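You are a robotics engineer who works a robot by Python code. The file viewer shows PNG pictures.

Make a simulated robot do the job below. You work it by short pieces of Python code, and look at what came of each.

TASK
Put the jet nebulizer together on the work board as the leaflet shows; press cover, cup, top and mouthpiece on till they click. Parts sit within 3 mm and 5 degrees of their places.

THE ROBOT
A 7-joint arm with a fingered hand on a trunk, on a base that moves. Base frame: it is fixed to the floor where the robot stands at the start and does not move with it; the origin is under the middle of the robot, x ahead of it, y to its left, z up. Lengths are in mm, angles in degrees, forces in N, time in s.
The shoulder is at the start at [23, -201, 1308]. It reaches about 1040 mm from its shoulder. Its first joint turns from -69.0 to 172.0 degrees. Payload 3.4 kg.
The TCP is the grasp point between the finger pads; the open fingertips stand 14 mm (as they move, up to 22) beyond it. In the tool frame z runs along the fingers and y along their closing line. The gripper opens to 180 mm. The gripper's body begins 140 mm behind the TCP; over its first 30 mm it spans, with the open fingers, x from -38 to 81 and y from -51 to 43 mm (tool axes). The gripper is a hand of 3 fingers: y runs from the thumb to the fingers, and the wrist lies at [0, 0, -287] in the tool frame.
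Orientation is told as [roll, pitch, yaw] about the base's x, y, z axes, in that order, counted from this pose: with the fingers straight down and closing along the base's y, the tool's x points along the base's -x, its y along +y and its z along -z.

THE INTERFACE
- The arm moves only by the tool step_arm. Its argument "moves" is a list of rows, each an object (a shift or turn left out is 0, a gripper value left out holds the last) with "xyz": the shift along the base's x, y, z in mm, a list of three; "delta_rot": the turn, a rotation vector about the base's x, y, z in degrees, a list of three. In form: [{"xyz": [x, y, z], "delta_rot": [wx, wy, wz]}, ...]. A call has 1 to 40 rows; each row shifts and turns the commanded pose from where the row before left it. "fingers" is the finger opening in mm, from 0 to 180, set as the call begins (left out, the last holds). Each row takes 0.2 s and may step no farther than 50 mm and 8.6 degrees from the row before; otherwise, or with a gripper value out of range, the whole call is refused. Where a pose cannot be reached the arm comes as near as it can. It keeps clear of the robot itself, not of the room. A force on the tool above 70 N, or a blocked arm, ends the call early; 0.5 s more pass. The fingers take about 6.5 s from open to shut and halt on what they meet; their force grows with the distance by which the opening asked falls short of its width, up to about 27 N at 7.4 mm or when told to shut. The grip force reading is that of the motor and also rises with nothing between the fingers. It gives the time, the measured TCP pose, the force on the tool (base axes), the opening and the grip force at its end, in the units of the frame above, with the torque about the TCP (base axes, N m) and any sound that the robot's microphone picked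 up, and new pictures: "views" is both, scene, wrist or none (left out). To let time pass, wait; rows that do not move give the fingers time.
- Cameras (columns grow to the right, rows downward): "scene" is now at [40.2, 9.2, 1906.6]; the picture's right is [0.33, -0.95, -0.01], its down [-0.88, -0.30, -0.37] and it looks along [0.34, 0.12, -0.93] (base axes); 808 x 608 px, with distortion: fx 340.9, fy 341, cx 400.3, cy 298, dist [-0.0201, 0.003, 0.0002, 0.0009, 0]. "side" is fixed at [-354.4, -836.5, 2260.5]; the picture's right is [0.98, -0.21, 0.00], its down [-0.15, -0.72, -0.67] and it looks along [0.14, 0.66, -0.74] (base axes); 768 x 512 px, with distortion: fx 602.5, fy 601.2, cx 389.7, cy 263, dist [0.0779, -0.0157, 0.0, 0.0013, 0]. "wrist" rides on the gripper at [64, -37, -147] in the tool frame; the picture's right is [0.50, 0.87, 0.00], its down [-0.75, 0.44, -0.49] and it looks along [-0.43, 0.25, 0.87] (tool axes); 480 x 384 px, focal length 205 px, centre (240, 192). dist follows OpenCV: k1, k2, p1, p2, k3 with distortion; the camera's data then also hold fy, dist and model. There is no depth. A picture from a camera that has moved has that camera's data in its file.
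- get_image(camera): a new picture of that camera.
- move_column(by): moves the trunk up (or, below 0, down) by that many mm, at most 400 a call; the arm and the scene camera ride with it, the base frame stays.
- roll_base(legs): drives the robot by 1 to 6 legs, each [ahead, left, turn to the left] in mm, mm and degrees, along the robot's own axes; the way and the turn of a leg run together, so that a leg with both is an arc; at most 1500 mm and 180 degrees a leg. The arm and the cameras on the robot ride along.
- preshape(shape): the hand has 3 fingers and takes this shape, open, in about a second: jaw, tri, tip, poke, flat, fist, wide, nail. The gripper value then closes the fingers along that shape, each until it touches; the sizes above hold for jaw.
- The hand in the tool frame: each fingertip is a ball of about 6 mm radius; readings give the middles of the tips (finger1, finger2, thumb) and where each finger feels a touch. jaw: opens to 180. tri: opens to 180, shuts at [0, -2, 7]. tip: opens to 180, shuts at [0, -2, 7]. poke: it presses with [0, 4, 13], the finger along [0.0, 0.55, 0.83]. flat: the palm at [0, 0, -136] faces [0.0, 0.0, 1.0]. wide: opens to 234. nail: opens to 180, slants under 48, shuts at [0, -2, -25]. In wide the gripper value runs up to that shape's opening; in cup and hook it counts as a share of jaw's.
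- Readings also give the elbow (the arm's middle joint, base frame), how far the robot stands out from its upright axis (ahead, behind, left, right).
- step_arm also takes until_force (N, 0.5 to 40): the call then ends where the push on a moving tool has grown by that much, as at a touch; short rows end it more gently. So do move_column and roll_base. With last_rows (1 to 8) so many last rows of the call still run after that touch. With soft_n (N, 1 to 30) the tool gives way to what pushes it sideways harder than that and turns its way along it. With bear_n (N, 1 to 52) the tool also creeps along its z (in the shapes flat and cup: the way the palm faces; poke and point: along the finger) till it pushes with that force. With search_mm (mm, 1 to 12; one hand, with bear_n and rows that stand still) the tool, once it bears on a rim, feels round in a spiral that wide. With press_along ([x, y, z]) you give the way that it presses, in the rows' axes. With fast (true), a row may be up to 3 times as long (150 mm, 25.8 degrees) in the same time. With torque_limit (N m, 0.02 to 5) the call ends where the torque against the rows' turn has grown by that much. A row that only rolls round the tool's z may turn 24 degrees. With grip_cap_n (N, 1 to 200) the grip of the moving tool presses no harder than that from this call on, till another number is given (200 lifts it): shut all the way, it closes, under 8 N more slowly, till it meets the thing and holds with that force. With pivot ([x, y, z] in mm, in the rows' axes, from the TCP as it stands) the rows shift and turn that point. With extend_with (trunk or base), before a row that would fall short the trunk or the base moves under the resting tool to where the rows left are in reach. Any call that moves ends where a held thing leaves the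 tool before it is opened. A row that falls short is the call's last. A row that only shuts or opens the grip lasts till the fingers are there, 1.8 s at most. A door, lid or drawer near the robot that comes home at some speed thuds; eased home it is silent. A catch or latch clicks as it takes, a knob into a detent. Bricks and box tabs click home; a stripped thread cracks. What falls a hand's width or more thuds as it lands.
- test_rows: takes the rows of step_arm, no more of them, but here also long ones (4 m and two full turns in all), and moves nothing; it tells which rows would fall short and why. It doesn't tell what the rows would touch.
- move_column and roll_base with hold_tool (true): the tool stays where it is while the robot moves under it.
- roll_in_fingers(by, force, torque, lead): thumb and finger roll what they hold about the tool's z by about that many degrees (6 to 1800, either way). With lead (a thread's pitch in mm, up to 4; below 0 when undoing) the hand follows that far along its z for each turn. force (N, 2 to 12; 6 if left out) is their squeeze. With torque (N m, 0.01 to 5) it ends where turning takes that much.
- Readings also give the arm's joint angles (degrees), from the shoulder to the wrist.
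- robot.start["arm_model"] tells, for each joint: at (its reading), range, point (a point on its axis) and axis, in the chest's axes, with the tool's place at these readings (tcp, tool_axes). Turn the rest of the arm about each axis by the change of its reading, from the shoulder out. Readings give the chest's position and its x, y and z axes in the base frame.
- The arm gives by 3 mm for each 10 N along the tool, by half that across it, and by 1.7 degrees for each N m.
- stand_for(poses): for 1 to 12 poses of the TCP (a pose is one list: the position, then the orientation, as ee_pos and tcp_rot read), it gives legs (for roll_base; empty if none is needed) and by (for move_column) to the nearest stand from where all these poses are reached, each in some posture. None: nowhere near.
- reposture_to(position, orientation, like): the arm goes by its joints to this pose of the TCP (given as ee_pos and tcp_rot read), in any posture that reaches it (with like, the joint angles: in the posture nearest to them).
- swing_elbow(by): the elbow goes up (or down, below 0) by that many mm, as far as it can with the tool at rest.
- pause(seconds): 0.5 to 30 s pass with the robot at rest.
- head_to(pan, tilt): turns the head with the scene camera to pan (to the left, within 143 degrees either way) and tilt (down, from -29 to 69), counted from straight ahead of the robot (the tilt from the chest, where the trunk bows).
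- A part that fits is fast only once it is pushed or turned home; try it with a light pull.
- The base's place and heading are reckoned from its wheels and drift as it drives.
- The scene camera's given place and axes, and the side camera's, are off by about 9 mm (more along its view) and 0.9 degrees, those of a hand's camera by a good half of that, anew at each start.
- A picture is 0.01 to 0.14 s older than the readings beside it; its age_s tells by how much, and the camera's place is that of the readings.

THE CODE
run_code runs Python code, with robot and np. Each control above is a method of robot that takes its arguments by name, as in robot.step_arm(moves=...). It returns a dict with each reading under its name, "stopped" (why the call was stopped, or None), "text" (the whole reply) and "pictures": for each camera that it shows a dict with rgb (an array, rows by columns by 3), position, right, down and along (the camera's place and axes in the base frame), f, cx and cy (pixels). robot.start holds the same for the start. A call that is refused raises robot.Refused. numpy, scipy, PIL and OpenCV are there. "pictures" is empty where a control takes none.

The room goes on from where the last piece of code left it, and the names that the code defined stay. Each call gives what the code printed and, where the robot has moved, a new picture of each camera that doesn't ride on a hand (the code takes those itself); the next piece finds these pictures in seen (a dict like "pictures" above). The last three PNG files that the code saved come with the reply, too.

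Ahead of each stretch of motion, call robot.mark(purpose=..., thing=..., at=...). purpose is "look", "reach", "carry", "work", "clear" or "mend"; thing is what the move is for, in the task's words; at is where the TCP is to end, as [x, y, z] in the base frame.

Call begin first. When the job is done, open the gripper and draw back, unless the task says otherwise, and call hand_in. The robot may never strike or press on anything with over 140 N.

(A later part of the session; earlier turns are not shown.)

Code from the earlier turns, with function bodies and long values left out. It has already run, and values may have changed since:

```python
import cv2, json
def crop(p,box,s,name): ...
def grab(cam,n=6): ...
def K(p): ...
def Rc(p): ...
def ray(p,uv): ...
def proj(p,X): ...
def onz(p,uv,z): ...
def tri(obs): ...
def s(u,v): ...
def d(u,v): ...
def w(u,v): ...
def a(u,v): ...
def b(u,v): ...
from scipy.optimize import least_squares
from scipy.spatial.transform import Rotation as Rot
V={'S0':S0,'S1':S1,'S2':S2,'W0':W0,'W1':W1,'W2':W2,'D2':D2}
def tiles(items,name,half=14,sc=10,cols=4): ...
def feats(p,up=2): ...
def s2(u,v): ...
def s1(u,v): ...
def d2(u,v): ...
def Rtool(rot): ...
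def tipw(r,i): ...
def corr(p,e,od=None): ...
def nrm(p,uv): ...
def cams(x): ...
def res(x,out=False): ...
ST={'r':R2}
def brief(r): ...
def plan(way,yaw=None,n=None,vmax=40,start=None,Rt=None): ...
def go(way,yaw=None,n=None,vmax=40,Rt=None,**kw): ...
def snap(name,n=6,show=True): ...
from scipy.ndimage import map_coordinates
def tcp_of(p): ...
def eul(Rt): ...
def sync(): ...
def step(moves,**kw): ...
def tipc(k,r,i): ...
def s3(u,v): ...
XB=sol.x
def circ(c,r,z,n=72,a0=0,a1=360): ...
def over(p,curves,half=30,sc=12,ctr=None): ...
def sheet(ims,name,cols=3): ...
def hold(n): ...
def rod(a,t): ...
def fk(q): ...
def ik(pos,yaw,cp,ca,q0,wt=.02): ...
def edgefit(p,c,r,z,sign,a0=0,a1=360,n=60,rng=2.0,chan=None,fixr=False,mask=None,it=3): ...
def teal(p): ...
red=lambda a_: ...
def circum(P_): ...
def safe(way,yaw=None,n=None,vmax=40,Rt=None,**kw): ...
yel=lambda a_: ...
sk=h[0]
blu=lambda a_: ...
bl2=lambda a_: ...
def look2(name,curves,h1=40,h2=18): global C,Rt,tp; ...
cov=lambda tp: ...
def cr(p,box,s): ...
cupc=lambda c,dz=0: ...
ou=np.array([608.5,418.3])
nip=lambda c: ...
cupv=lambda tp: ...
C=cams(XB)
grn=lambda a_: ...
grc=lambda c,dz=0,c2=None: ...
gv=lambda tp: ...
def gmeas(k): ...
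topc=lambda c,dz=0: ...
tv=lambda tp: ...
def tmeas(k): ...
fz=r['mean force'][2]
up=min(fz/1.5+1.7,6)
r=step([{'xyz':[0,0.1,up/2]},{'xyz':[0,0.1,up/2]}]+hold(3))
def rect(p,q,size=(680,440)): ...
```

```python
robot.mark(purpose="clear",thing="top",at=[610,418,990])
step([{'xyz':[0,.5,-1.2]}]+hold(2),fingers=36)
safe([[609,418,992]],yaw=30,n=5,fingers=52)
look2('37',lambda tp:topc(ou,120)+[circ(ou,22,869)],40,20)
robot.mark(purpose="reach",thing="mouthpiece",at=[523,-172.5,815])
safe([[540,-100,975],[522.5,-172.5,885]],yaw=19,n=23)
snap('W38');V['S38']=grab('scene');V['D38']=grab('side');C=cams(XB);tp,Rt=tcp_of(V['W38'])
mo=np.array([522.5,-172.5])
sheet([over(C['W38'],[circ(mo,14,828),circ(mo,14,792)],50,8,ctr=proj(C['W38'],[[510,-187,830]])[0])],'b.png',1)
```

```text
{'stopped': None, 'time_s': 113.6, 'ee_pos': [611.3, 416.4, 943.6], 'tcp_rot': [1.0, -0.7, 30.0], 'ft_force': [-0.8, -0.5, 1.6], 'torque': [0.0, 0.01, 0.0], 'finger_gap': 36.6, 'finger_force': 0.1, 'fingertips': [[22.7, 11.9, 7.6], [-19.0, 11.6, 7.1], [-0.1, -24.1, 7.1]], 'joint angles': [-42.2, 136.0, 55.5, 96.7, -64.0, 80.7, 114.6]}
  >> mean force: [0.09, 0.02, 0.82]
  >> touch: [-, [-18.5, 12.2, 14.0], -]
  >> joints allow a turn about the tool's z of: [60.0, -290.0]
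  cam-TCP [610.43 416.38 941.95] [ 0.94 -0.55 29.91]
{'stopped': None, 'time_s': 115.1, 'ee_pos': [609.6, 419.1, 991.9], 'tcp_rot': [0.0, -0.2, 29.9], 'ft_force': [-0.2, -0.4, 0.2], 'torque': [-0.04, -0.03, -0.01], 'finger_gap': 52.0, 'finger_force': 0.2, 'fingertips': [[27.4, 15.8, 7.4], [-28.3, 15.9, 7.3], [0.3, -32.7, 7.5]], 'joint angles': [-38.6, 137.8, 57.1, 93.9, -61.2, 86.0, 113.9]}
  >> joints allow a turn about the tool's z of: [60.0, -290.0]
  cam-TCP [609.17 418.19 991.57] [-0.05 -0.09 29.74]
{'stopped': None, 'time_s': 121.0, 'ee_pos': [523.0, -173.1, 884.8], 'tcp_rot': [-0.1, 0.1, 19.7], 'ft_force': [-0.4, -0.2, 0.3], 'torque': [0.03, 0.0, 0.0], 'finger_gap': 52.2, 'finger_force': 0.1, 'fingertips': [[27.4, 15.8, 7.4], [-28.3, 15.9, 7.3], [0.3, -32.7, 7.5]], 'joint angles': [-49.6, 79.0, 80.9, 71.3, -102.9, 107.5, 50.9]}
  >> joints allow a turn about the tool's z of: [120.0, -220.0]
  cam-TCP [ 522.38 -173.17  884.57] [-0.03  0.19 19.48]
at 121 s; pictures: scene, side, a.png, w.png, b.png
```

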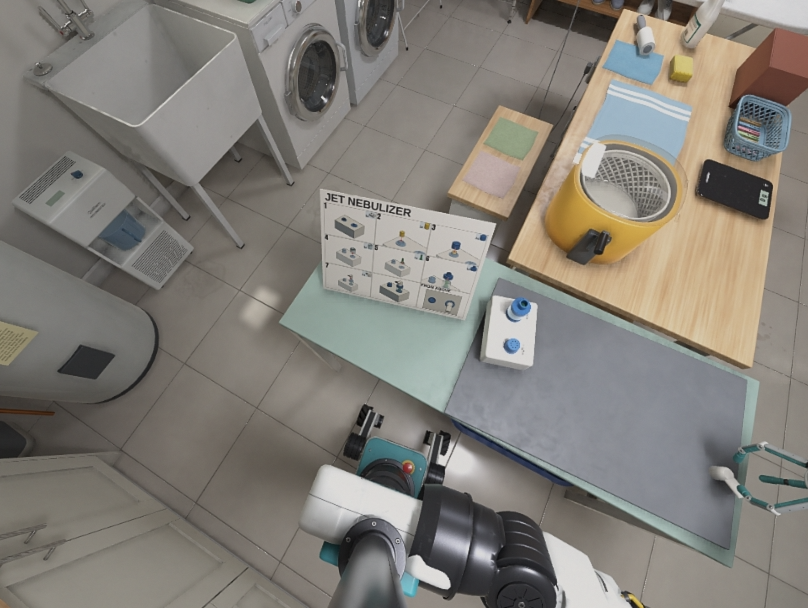

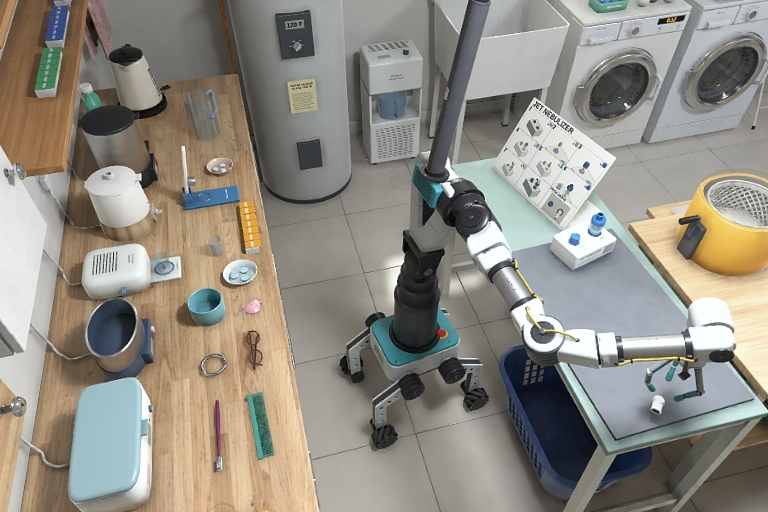

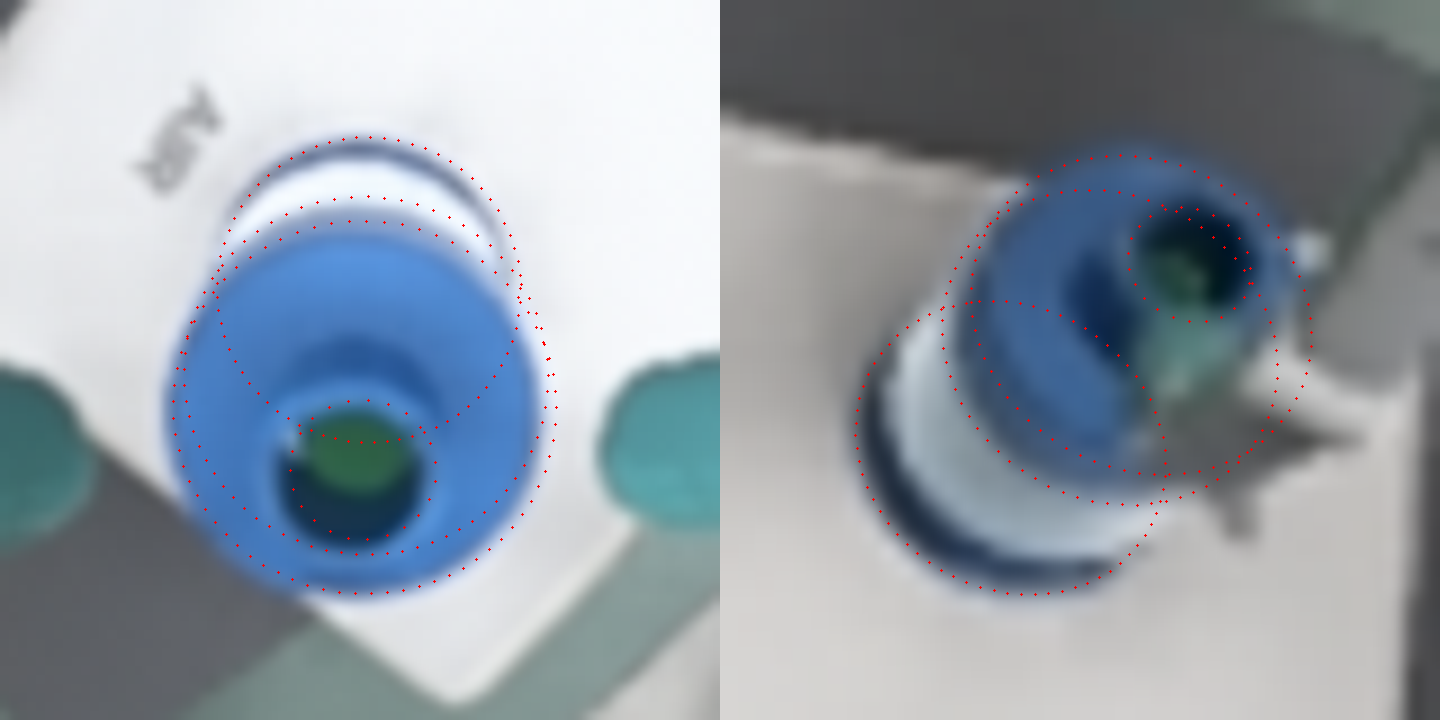

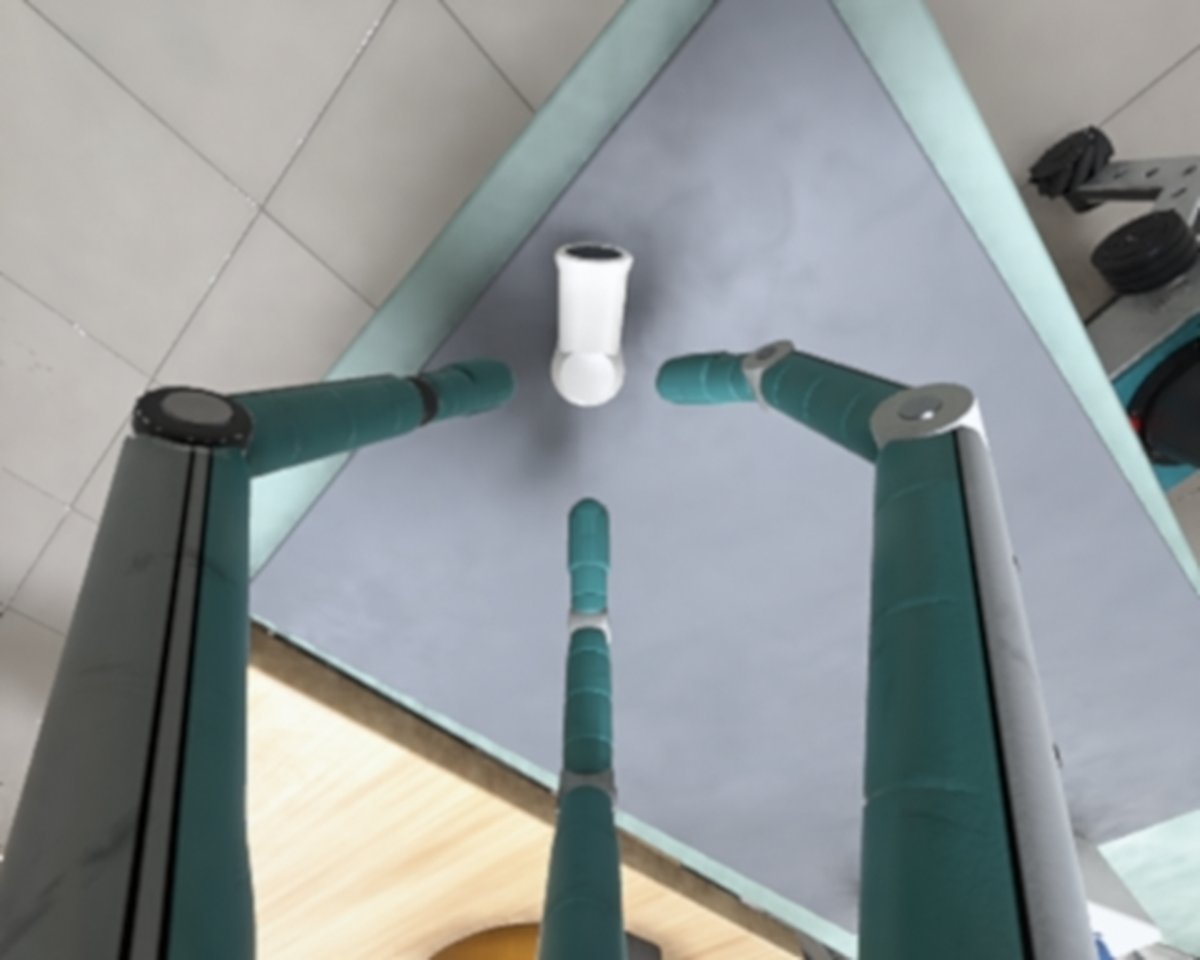

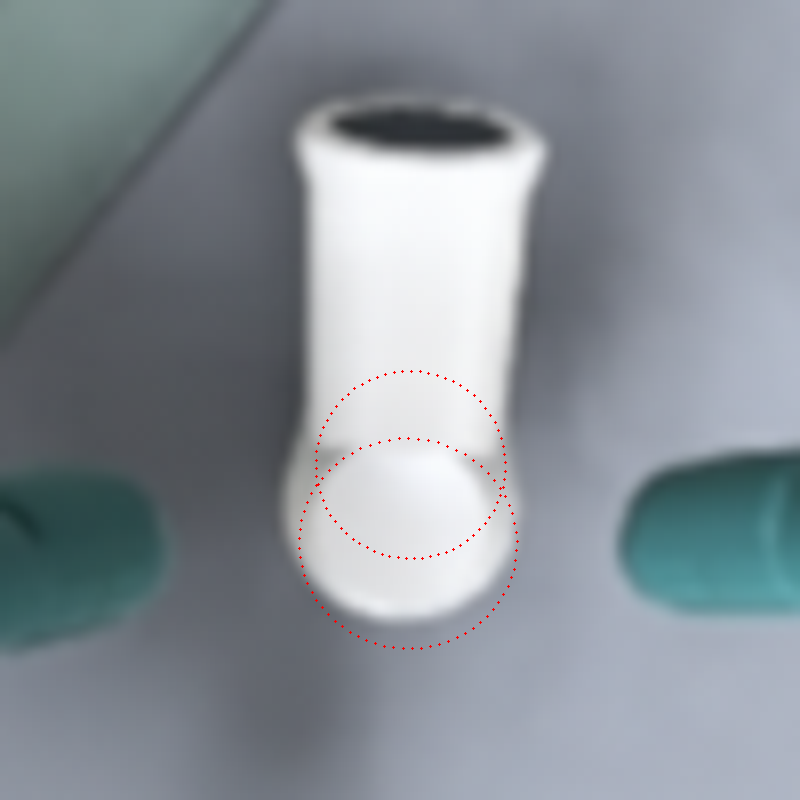

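```python
def mouthc(c,hd,dz=0,z1=814,z2=827):
    dv=np.array([np.cos(np.radians(hd)),np.sin(np.radians(hd)),0]);nv=np.array([-dv[1],dv[0],0]);t=np.linspace(0,2*np.pi,30)
    e_=np.r_[c[:2],836+dz]+48*dv;upv=np.cos(.3)*np.array([0,0,1])-np.sin(.3)*dv
    return [circ(c,15.3,792+dz,40),circ(c,15.3,z1+dz,40),circ(c,11.5,z2+dz,30),e_+np.outer(np.cos(t),nv)*13.5+np.outer(np.sin(t),upv)*8.5]
p=C['W38']
e=edgefit(p,mo+[0,-1.5],11.5,827,-1,0,100,rng=2.5,fixr=True);print(e)
mo=e[0]
sheet([over(C[k],mouthc(mo,-132.5),h,int(240/h)) for k,h in [('W38',40),('W13',48),('S13',24),('S38',24)]]+[over(C['D38'],mouthc(mo+[1.5,5.5],-132.5),16,15),over(C['S3'],mouthc(mo+[1.5,5.5],-132.5),24,10)],'a.png')
```

```text
(array([ 522.6, -173.9]), 11.5, 60, 0.4)
at 121 s; pictures: a.png
```

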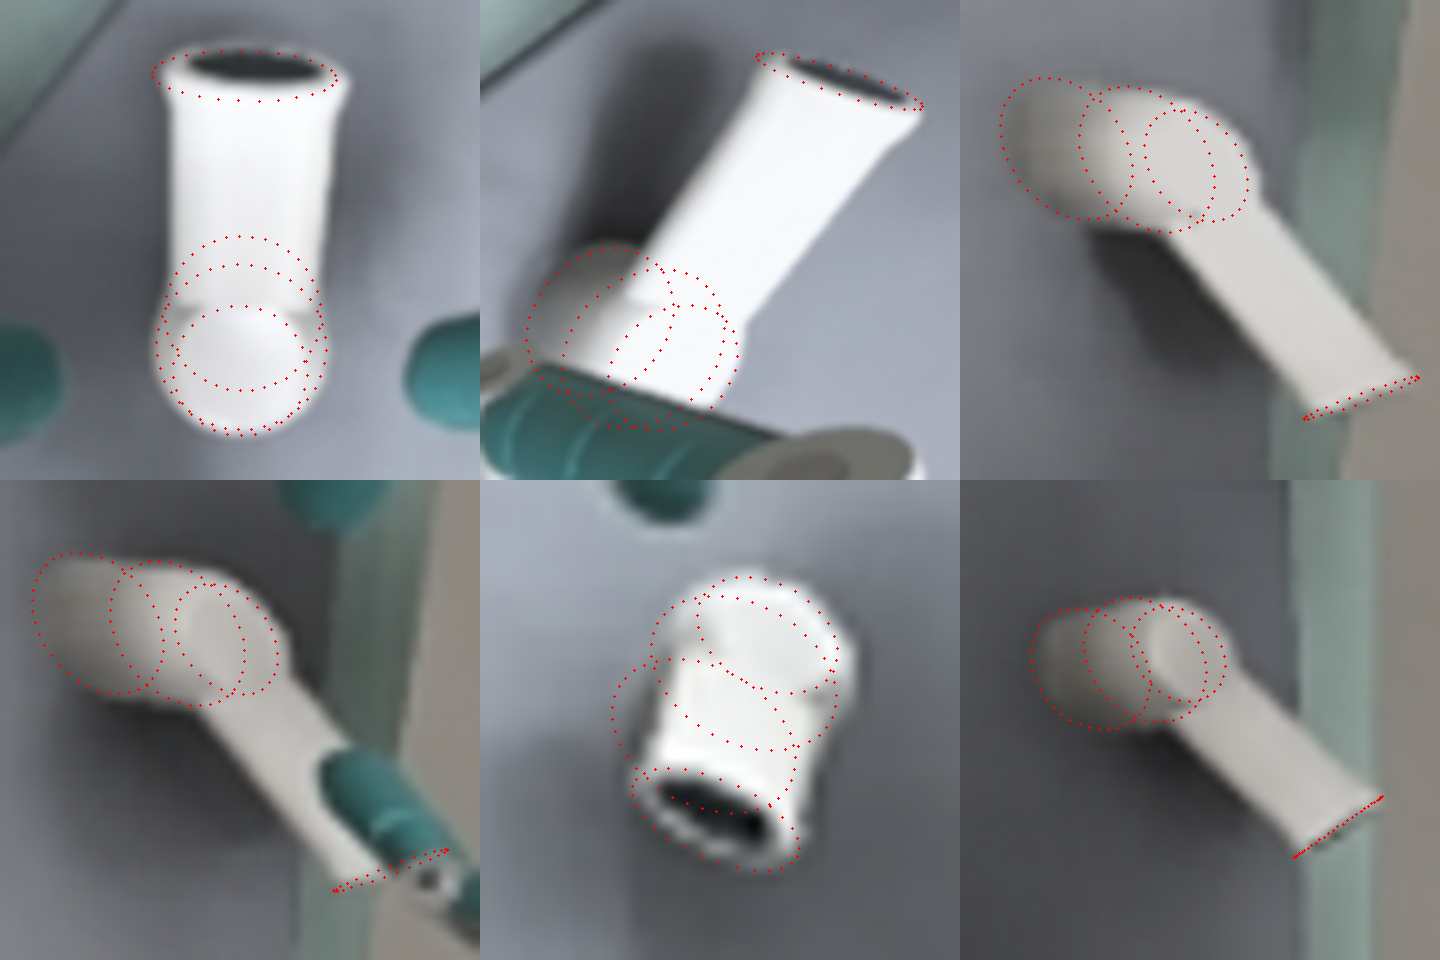

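```python
safe([[523.8,-174.9,813]],yaw=16.2,n=8,fingers=44)
look2('39',lambda tp:mouthc(mo,-133.8)+[np.array([tipc('W39',ST['r'],i) for i in range(3)])],60,30)
def hole(p,guess):
    g=p['rgbf'].mean(2);u,v=np.round(guess).astype(int);sub=g[v-14:v+15,u-26:u+27]
    i=np.unravel_index(np.argmin(cv2.GaussianBlur(sub,(0,0),1)[9:20,18:35]),(11,17));i=(i[0]+9,i[1]+18)
    th=sub[i]+50;n,lab=cv2.connectedComponents((sub<th).astype(np.uint8),connectivity=4);m=lab==lab[i]
    wv=(th-sub)*m;ys,xs=np.mgrid[:29,:53];wv=np.minimum(wv,25);c=np.array([(wv*xs).sum(),(wv*ys).sum()])/wv.sum()
    cov_=np.cov(np.c_[xs.ravel(),ys.ravel()].T,aweights=wv.ravel());ev,evec=np.linalg.eigh(cov_)
    c=c+[u-26,v-14];dv=evec[:,1]*2*np.sqrt(ev[1]);return c,c-dv,c+dv,int(m.sum())
def mmeas(k,c,hd,dz):
    p=C[k];e=edgefit(p,c,11.5,827+dz,-1,hd+130,hd+230,rng=2.5,fixr=True,chan=red)
    h=hole(p,proj(p,[mouthc(c,hd,dz)[3].mean(0)])[0]);X=[onz(p,x,836+dz) for x in h[:3]]
    v=X[0][:2]-e[0];lip=X[2]-X[1]
    print('top',e,'mouth',X[0],'len',np.linalg.norm(v).round(1),'heading',np.degrees(np.arctan2(v[1],v[0])).round(1),'lip normal',((np.degrees(np.arctan2(lip[1],lip[0]))+90)%180-180).round(1),'w',np.linalg.norm(lip).round(1),h[3]);return e[0],X[0]
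mmeas('W38',mo,-133.8,0);e0,_=mmeas('W39',mo,-133.8,0);print(e0-tp[:2])
```

```text
{'stopped': None, 'time_s': 123.1, 'ee_pos': [525.1, -173.5, 813.5], 'tcp_rot': [0.4, -0.3, 16.3], 'ft_force': [-0.6, 0.0, 0.0], 'torque': [0.0, 0.02, 0.01], 'finger_gap': 43.2, 'finger_force': 0.2, 'fingertips': [[23.6, 13.5, 7.1], [-23.9, 14.2, 7.1], [0.3, -28.2, 7.1]], 'joint angles': [-46.8, 76.5, 69.0, 71.6, -100.5, 98.1, 54.4]}
  >> joints allow a turn about the tool's z of: [120.0, -220.0]
  cam-TCP [ 523.32 -173.69  812.67] [ 0.37 -0.38 16.21]
top (array([ 522.88, -174.18]), 11.5, 60, 0.39) mouth [ 488.34 -209.31  836.  ] len 49.3 heading -134.5 lip normal -134.3 w 18.7 81
top (array([ 522.52, -174.27]), 11.5, 60, 0.22) mouth [ 488.49 -208.93  836.  ] len 48.6 heading -134.5 lip normal -134.2 w 19.7 231
[-0.8  -0.58]
at 123 s; pictures: scene, side, a.png
```

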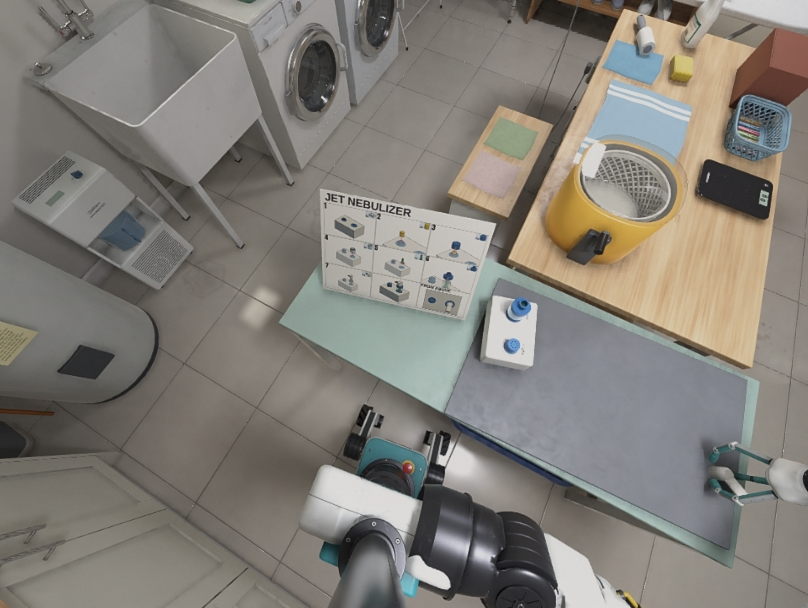

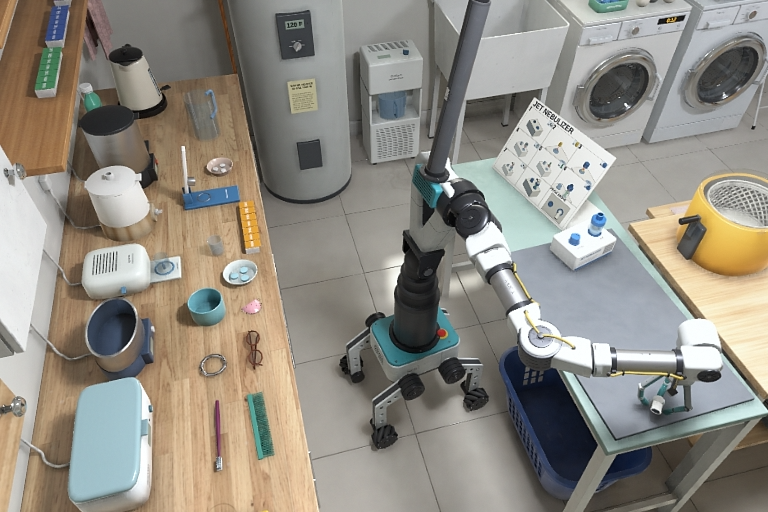

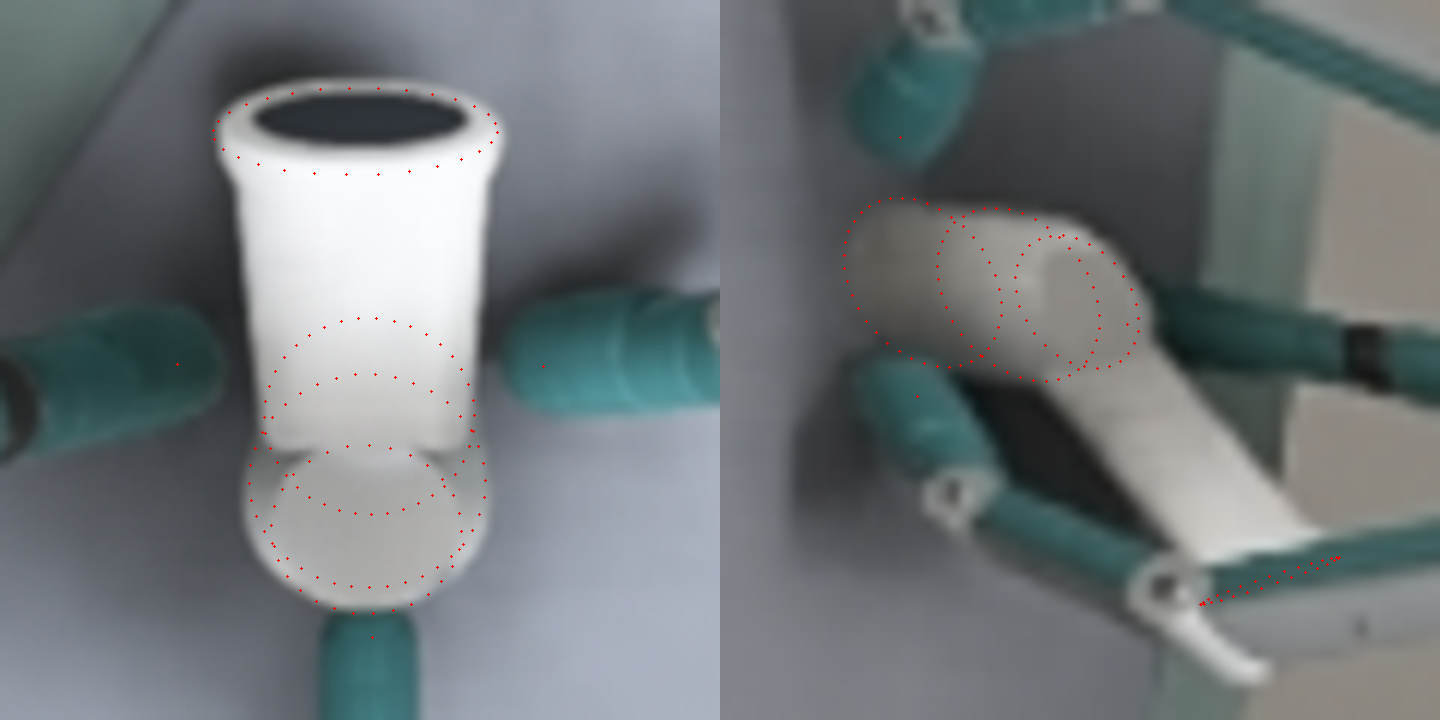

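```python
step([{'xyz':[.2,-1.2,0]}]+hold(4),fingers=0,grip_cap_n=18)
TO=[ST['r']['touch']];print(TO);cc,rr=circum(TO[0]);print(cc,rr)
look2('40',lambda tp:mouthc(tp[:2]+(Rt@np.r_[cc,6.5])[:2],-134.4),60,30)
ax=tp[:2]+(Rt@np.r_[cc,6.5])[:2];print(ax);mmeas('W40',ax,-134.4,tp[2]-813);
```

```text
{'stopped': None, 'time_s': 124.6, 'ee_pos': [524.2, -175.1, 813.5], 'tcp_rot': [0.3, -0.2, 16.2], 'ft_force': [0.1, 0.1, 0.5], 'torque': [-0.02, 0.01, 0.01], 'finger_gap': 25.2, 'finger_force': 13.1, 'fingertips': [[17.0, 12.1, 7.2], [-14.6, 8.8, 5.5], [0.9, -14.9, 5.5]], 'joint angles': [-46.8, 76.5, 69.0, 71.4, -100.6, 98.1, 54.2]}
  >> mean force: [-0.14, -0.13, 0.0]
  >> touch: [[14.9, 10.4, 6.4], [-10.6, 7.9, 8.0], [1.7, -12.0, 5.5]]
  >> joints allow a turn about the tool's z of: [120.0, -220.0]
  cam-TCP [ 524.71 -174.81  812.41] [ 0.26 -0.21 16.28]
[[[14.9, 10.4, 6.4], [-10.6, 7.9, 8.0], [1.7, -12.0, 5.5]]]
[2.81 2.44] 14.478705953547447
[ 521.35 -173.22]
numpy/_core/fromnumeric.py:3860: RuntimeWarning: Mean of empty slice.
  return _methods._mean(a, axis=axis, dtype=dtype,
numpy/_core/_methods.py:144: RuntimeWarning: invalid value encountered in scalar divide
  ret = ret.dtype.type(ret / rcount)
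Traceback (most recent call last):
  File "code60", line 5, in <module>
    ax=tp[:2]+(Rt@np.r_[cc,6.5])[:2];print(ax);mmeas('W40',ax,-134.4,tp[2]-813);
                                               ~~~~~^^^^^^^^^^^^^^^^^^^^^^^^^^^
  File "code59", line 12, in mmeas
    p=C[k];e=edgefit(p,c,11.5,827+dz,-1,hd+130,hd+230,rng=2.5,fixr=True,chan=red)
             ~~~~~~~^^^^^^^^^^^^^^^^^^^^^^^^^^^^^^^^^^^^^^^^^^^^^^^^^^^^^^^^^^^^^
  File "code18", line 15, in edgefit
    s_=least_squares(lambda x:wt*(np.linalg.norm(Pq-x[:2],axis=1)-(r if fixr else x[2])),np.r_[c,r],loss='soft_l1',f_scale=.2)
  File "code18", line 15, in <lambda>
    s_=least_squares(lambda x:wt*(np.linalg.norm(Pq-x[:2],axis=1)-(r if fixr else x[2])),np.r_[c,r],loss='soft_l1',f_scale=.2)
                                                 ~~^~~~~~
ValueError: operands could not be broadcast together with shapes (0,) (2,)
at 125 s; pictures: scene, side, a.png
```

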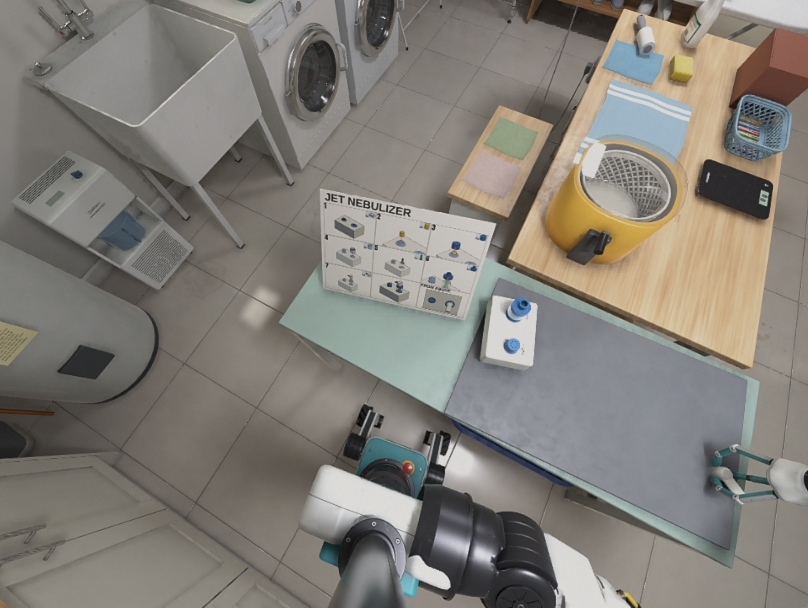

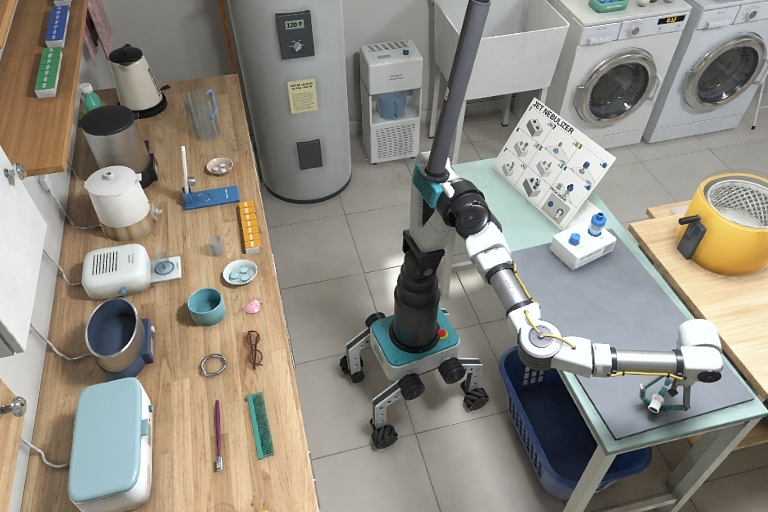

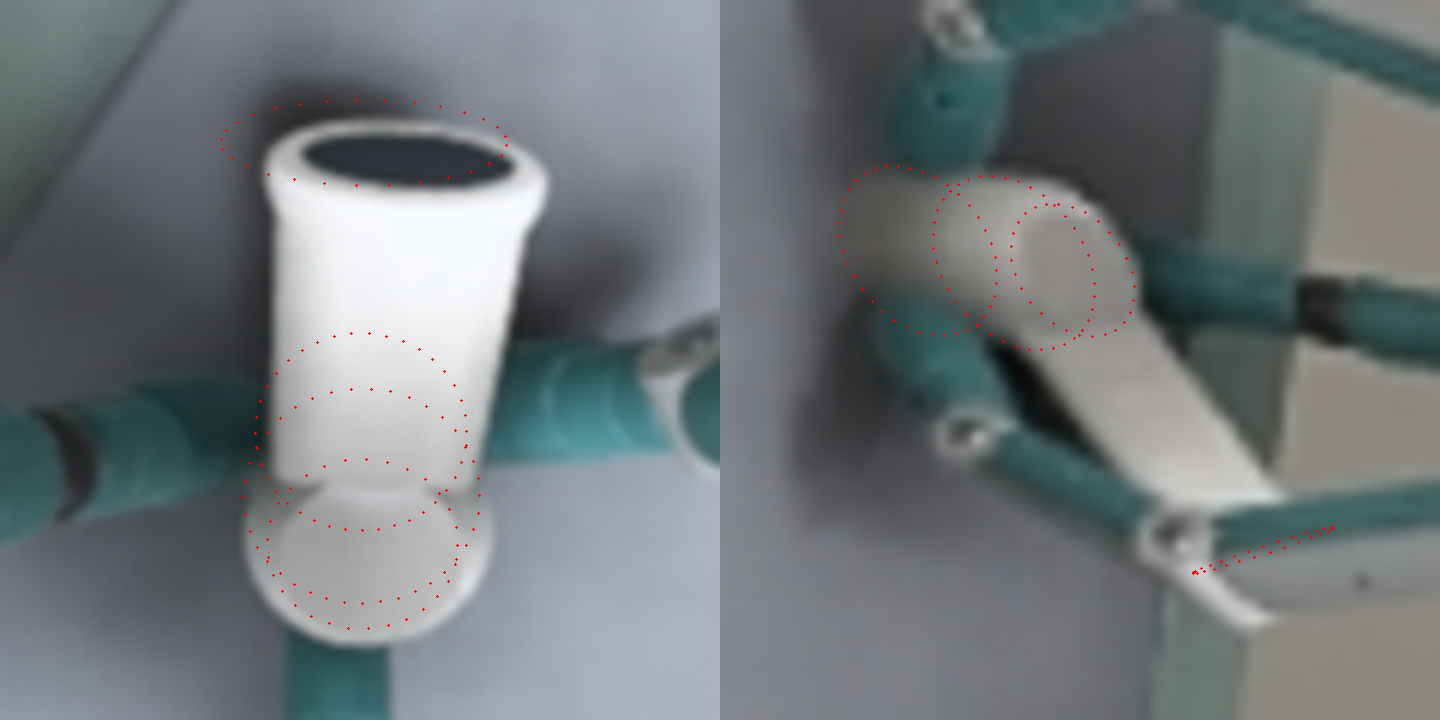

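```python
V['D40']=grab('side');C=cams(XB)
def ellpts(p,c,a_,b_,ang,sign,rng=2.5,n=72,chan=None):
    g=p['rgbf'].mean(2) if chan is None else chan(p['rgbf']);out=[]
    Z=np.array([[np.cos(ang),-np.sin(ang)],[np.sin(ang),np.cos(ang)]])
    for t_ in np.linspace(0,2*np.pi,n,endpoint=False):
        q=c+Z@[a_*np.cos(t_),b_*np.sin(t_)];nv=Z@[b_*np.cos(t_),a_*np.sin(t_)];nv/=np.linalg.norm(nv)
        ss=np.linspace(-rng,rng,51);uv=q+ss[:,None]*nv;v=map_coordinates(g,uv[:,::-1].T,order=3);gr=np.gradient(v)*sign;i=gr.argmax()
        if 0<i<50: out.append(uv[i])
    return np.array(out)
def holepts(p,guess):
    c,a1,a2,area=hole(p,guess);dv=a2-c;a_=np.linalg.norm(dv)+.5;b_=area/np.pi/a_+.5
    return ellpts(p,c,a_,b_,np.arctan2(dv[1],dv[0]),1,2)
HP={}
for k,c,hd in [('W38',mo,-134.4),('W39',mo,-134.4),('W40',ax+[1,1.5],-139)]:
    p=C[k];HP[k]=holepts(p,proj(p,[mouthc(c,hd)[3].mean(0)])[0]);print(k,cv2.fitEllipse(HP[k].astype(np.float32)))
mmeas('W40',ax+[1,2],-139,tp[2]-813)
sheet([cr(V['W39'],(185,90,295,200),6),cr(V['W40'],(185,90,295,200),6),cr(V['S39'],(700,455,760,515),11),cr(V['S40'],(700,455,760,515),11)],'a.png',2)
```

```text
W38 ((237.07550048828125, 100.89299011230469), (5.181189060211182, 22.086833953857422), 93.70311737060547)
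W39 ((233.63327026367188, 114.46192169189453), (9.07738971710205, 35.716270446777344), 89.95657348632812)
W40 ((246.57861328125, 118.4056167602539), (8.929365158081055, 35.275474548339844), 93.89405822753906)
top (array([ 523.72, -171.37]), 11.5, 60, 0.22) mouth [ 486.16 -203.23  835.41] len 49.3 heading -139.7 lip normal -137.8 w 19.8 229
at 125 s; pictures: a.png
```

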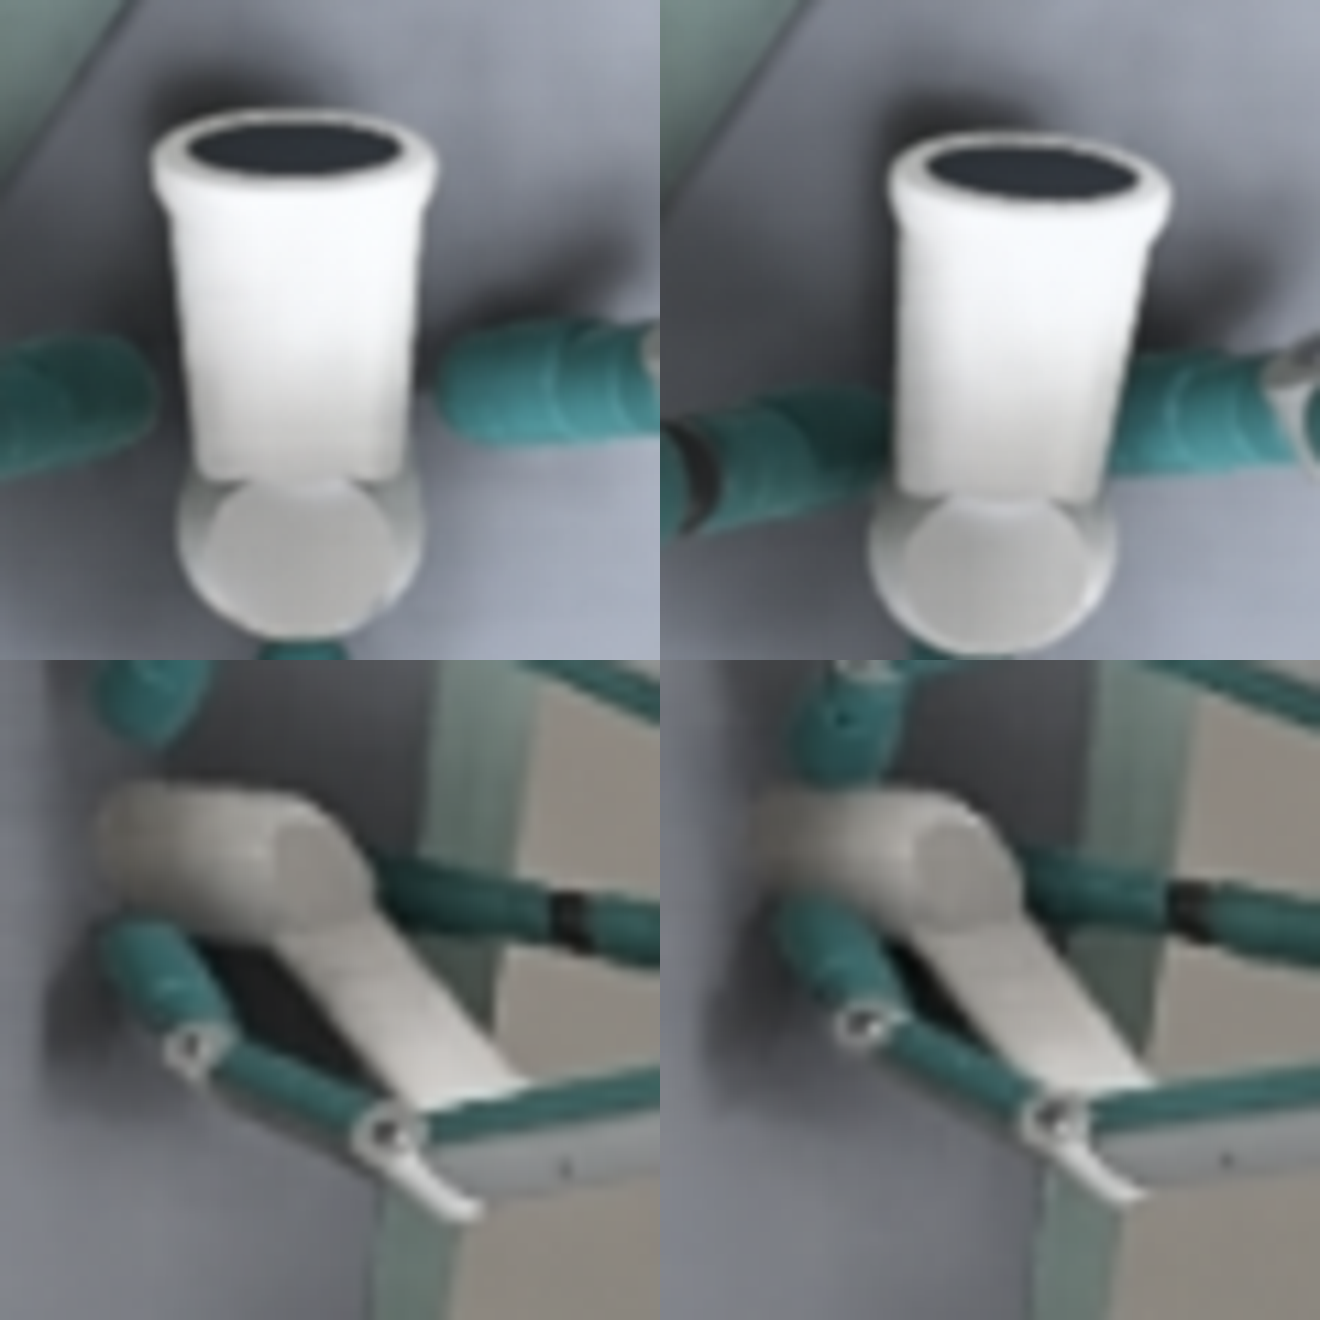

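```python
TT=np.linspace(0,2*np.pi,64,endpoint=False)
SH0=np.array([14.7,25,12,36.5,48.7,44,10,4.7,22,11.5,7.]) # r0,z1,r2,z2,L,H,a,b,alpha,at,bt
def pieces(sh):
    r0,z1,r2,z2,L,H,a_,b_,al,at,bt=sh;al=np.radians(al)
    ci=lambda r,z:np.c_[r*np.cos(TT),r*np.sin(TT),np.full(64,z)]
    dv=np.array([np.cos(al),0,np.sin(al)]);up=np.array([-np.sin(al),0,np.cos(al)]);E=np.array([L,0,H])
    el=lambda c,a,b:c+np.outer(np.cos(TT),[0,1,0])*a+np.outer(np.sin(TT),up)*b
    return [np.vstack([ci(r0,0),ci(r0,z1),ci(r2,z2)]),np.vstack([el(E-5*dv,at,bt),el(E-45*dv,at,bt)]),el(E,a_,b_),np.vstack([el(E+dv,at+3,bt+3),el(E-7*dv,at+3,bt+3)])]
def poseR(ps): return Rot.from_rotvec(np.radians([ps[3],ps[4],0])).as_matrix()@Rot.from_euler('z',ps[5],degrees=True).as_matrix()
from scipy.spatial import ConvexHull
def hulls(p,sh,ps,dt=0):
    R=poseR(ps);return [ConvexHull(proj(p,X@R.T+ps[:3]+dt)) for X in pieces(sh)]
def sdist(h,uv): return (uv@h.equations[:,:2].T+h.equations[:,2]).max(1)
def findedges(k,sh,ps,dt=0,rng=2.5):
    p=C[k];Hs=hulls(p,sh,ps,dt);g=p['rgbf'][...,0];out=[];tm=teal(p)
    for j in range(3):
        if j==2 and k[0]!='W': out.append(np.zeros((0,2)));continue
        v=Hs[j].points[Hs[j].vertices];v=np.vstack([v,v[0]]);L=np.r_[0,np.cumsum(np.linalg.norm(np.diff(v,axis=0),axis=1))]
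        ss=np.arange(0,L[-1],1.0);f_=lambda s_:np.c_[np.interp(s_%L[-1],L,v[:,0]),np.interp(s_%L[-1],L,v[:,1])]
        q=f_(ss);tg=f_(ss+.7)-f_(ss-.7);nv=np.c_[tg[:,1],-tg[:,0]];nv/=np.linalg.norm(nv,axis=1)[:,None]
        ok=np.ones(len(q),bool)
        if j<2:
            for j2 in (1-j,3): ok&=sdist(Hs[j2],q)>1.0
        E=[];sr=np.linspace(-rng,rng,41)
        for qq,nn in zip(q[ok],nv[ok]):
            uv=qq+sr[:,None]*nn
            if uv.min()<2 or uv[:,0].max()>g.shape[1]-3: continue
            if map_coordinates(tm.astype(float),uv[:,::-1].T,order=1).max()>.1 and (k[0]=='S' or k=='W13'): continue
            val=map_coordinates(g,uv[:,::-1].T,order=3);gr=np.gradient(val,sr)*(1 if j==2 else -1);i=gr.argmax()
            if 0<i<40 and gr[i]>6: E.append(uv[i])
        out.append(np.array(E).reshape(-1,2))
    return out
def eres(k,E,sh,ps,dt=0):
    Hs=hulls(C[k],sh,ps,dt);return np.concatenate([sdist(Hs[j],E[j]) for j in range(3) if len(E[j])])
UV=['W38','W39','W13','S13','S38','S39']
sh=SH0.copy();ps=np.array([521.8,-175,792,0,0,-134.4]);DT=np.zeros((len(UV),3))
for it in range(4):
    EE=[findedges(k,sh,ps,DT[i],rng=2.5 if it<2 else 1.5) for i,k in enumerate(UV)]
    def f_(x):
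        ps_=np.array([x[11],x[12],792,0,0,x[13]]);dt=x[14:].reshape(-1,3)
        return np.concatenate([eres(k,EE[i],x[:11],ps_,dt[i])/.5 for i,k in enumerate(UV)]+[dt.ravel()/.8,(x[:11]-SH0)/5])
    s_=least_squares(f_,np.r_[sh,ps[0],ps[1],ps[5],DT.ravel()],loss='soft_l1',max_nfev=15)
    sh=s_.x[:11];ps=np.array([s_.x[11],s_.x[12],792,0,0,s_.x[13]]);DT=s_.x[14:].reshape(-1,3)
print(sh,ps,DT,np.median(np.abs(s_.fun))*.5)
def fitpose(kw,ks,ps0,touch=None,dt0=np.zeros(3),zpri=None):
    x=np.r_[ps0,dt0];t_,Rt_=tcp_of(V[kw])
    for it in range(5):
        rg=[4,3,2.5,1.5,1.5][it]
        Ew=findedges(kw,sh,x[:6],rng=rg);Es=findedges(ks,sh,x[:6],x[6:],rng=min(rg,2)) if ks else None
        def f_(x):
            r=[eres(kw,Ew,sh,x[:6])/.5,(x[6:]-dt0)/1.2]
            if ks: r.append(eres(ks,Es,sh,x[:6],x[6:])/.5)
            if touch is not None:
                o=(np.array(touch)@Rt_.T+t_-x[:3])@poseR(x);r.append((np.linalg.norm(o[:,:2],axis=1)-14.5)/.6)
            if zpri is not None: r.append([(x[2]-zpri)/1.0])
            return np.concatenate(r)
        s_=least_squares(f_,x,loss='soft_l1',max_nfev=20);x=s_.x
    print('pose',x[:6],'dt',x[6:],'sd',np.sqrt(np.diag(np.linalg.inv(s_.jac.T@s_.jac)))[:6],'med',np.median(np.abs(s_.fun))*.5);return x
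x40=fitpose('W40','S40',np.array([522.5,-173.5,792.5,-2.5,-2.5,-138.7]),TO[0],zpri=792.5)
fitpose('W40',None,x40[:6],None,zpri=792.5)
def mcur(x): return [X[::2]@poseR(x).T+x[:3] for X in pieces(sh)[:3]]
sheet([over(C['W40'],mcur(x40),60,6),over(C['S40'],[c+x40[6:] for c in mcur(x40)],30,12)],'a.png',2)
```

```text
[15.11 31.16 13.77 33.55 46.8  45.58  9.87  4.5  22.03 12.29  5.99] [ 522.13 -175.59  792.      0.      0.   -134.49] [[-1.16 -0.05  0.11]
 [-1.33 -0.14  1.1 ]
 [ 0.54 -0.08 -0.11]
 [ 0.41  0.   -0.04]
 [ 0.28 -0.03  0.04]
 [ 0.28  0.32 -0.15]] 0.08259145783740962
pose [ 521.73 -173.11  793.55   -1.05   -1.61 -137.94] dt [-0.12  0.42 -0.43] sd [0.24 0.26 0.22 0.44 0.41 0.22] med 0.07773146436457523
pose [ 521.63 -172.92  793.5    -0.72   -1.39 -138.06] dt [0. 0. 0.] sd [0.26 0.27 0.23 0.47 0.43 0.23] med 0.07252694409916671
at 125 s; pictures: a.png
```

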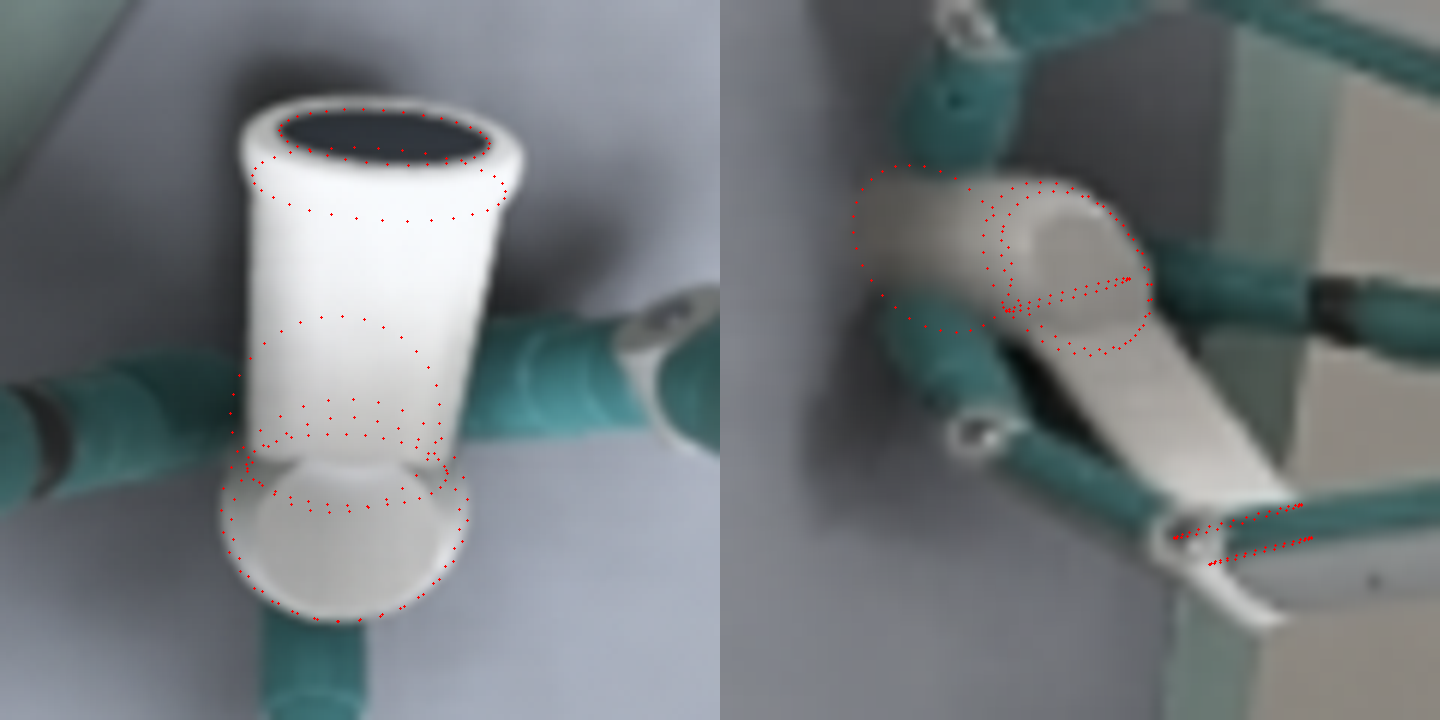

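```python
def tool_for(kw,x,pos,hd):
    t_,Rt_=tcp_of(V[kw]);D=poseR([0,0,0,0,0,hd])@poseR(x).T
    return np.array(pos)+D@(t_-x[:3]),D@Rt_
tg,Rg=tool_for('W40',x40,[608.6,418.4,958],-71);print(tg,eul(Rg))
robot.mark(purpose="carry",thing="mouthpiece",at=[tg[0],tg[1],946])
safe([[524.7,-174.8,900],[585,280,1015],[tg[0],tg[1],1015],tg],Rt=Rg,n=28)
TO=[ST['r']['touch']]
snap('W41');V['S41']=grab('scene');C=cams(XB);tp,Rt=tcp_of(V['W41'])
def carry_pose(k0,x,k1):
    t0,R0=tcp_of(V[k0]);t1,R1_=tcp_of(V[k1]);D=R1_@R0.T;R=D@poseR(x);z=R[:,2]
    return np.r_[t1+D@(x[:3]-t0),np.degrees(-z[1]),np.degrees(z[0]),np.degrees(np.arctan2(R[1,0],R[0,0]))]
xp=carry_pose('W40',x40,'W41');print('predicted',xp)
ref=[circ(ou,22.7,925),circ(sk,15.2,893,40)]
sheet([over(C['W41'],mcur(xp)+ref[:1],60,6),over(C['S41'],mcur(xp)+ref[:1],24,15)],'a.png',2)
```

```text
[611.85 420.83 976.73] [ 1.72  1.04 83.24]
{'stopped': None, 'time_s': 130.7, 'ee_pos': [611.0, 420.9, 978.4], 'tcp_rot': [1.7, 1.2, 82.9], 'ft_force': [1.0, 0.4, 0.9], 'torque': [0.0, -0.01, 0.04], 'finger_gap': 24.6, 'finger_force': 12.6, 'fingertips': [[18.0, 10.2, 7.2], [-14.6, 8.8, 5.5], [-0.3, -16.2, 6.8]], 'joint angles': [-48.8, 136.6, 69.1, 91.8, -67.3, 92.7, 63.5]}
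  >> touch: [[15.0, 9.6, 6.9], [-10.5, 7.7, 6.3], [0.9, -11.4, 6.1]]
  >> joints allow a turn about the tool's z of: [120.0, -230.0]
  cam-TCP [610.92 421.66 976.97] [ 1.5   1.24 82.83]
predicted [607.71 419.18 958.23  -0.23  -0.18 -71.4 ]
at 131 s; pictures: scene, side, w.png, a.png
```

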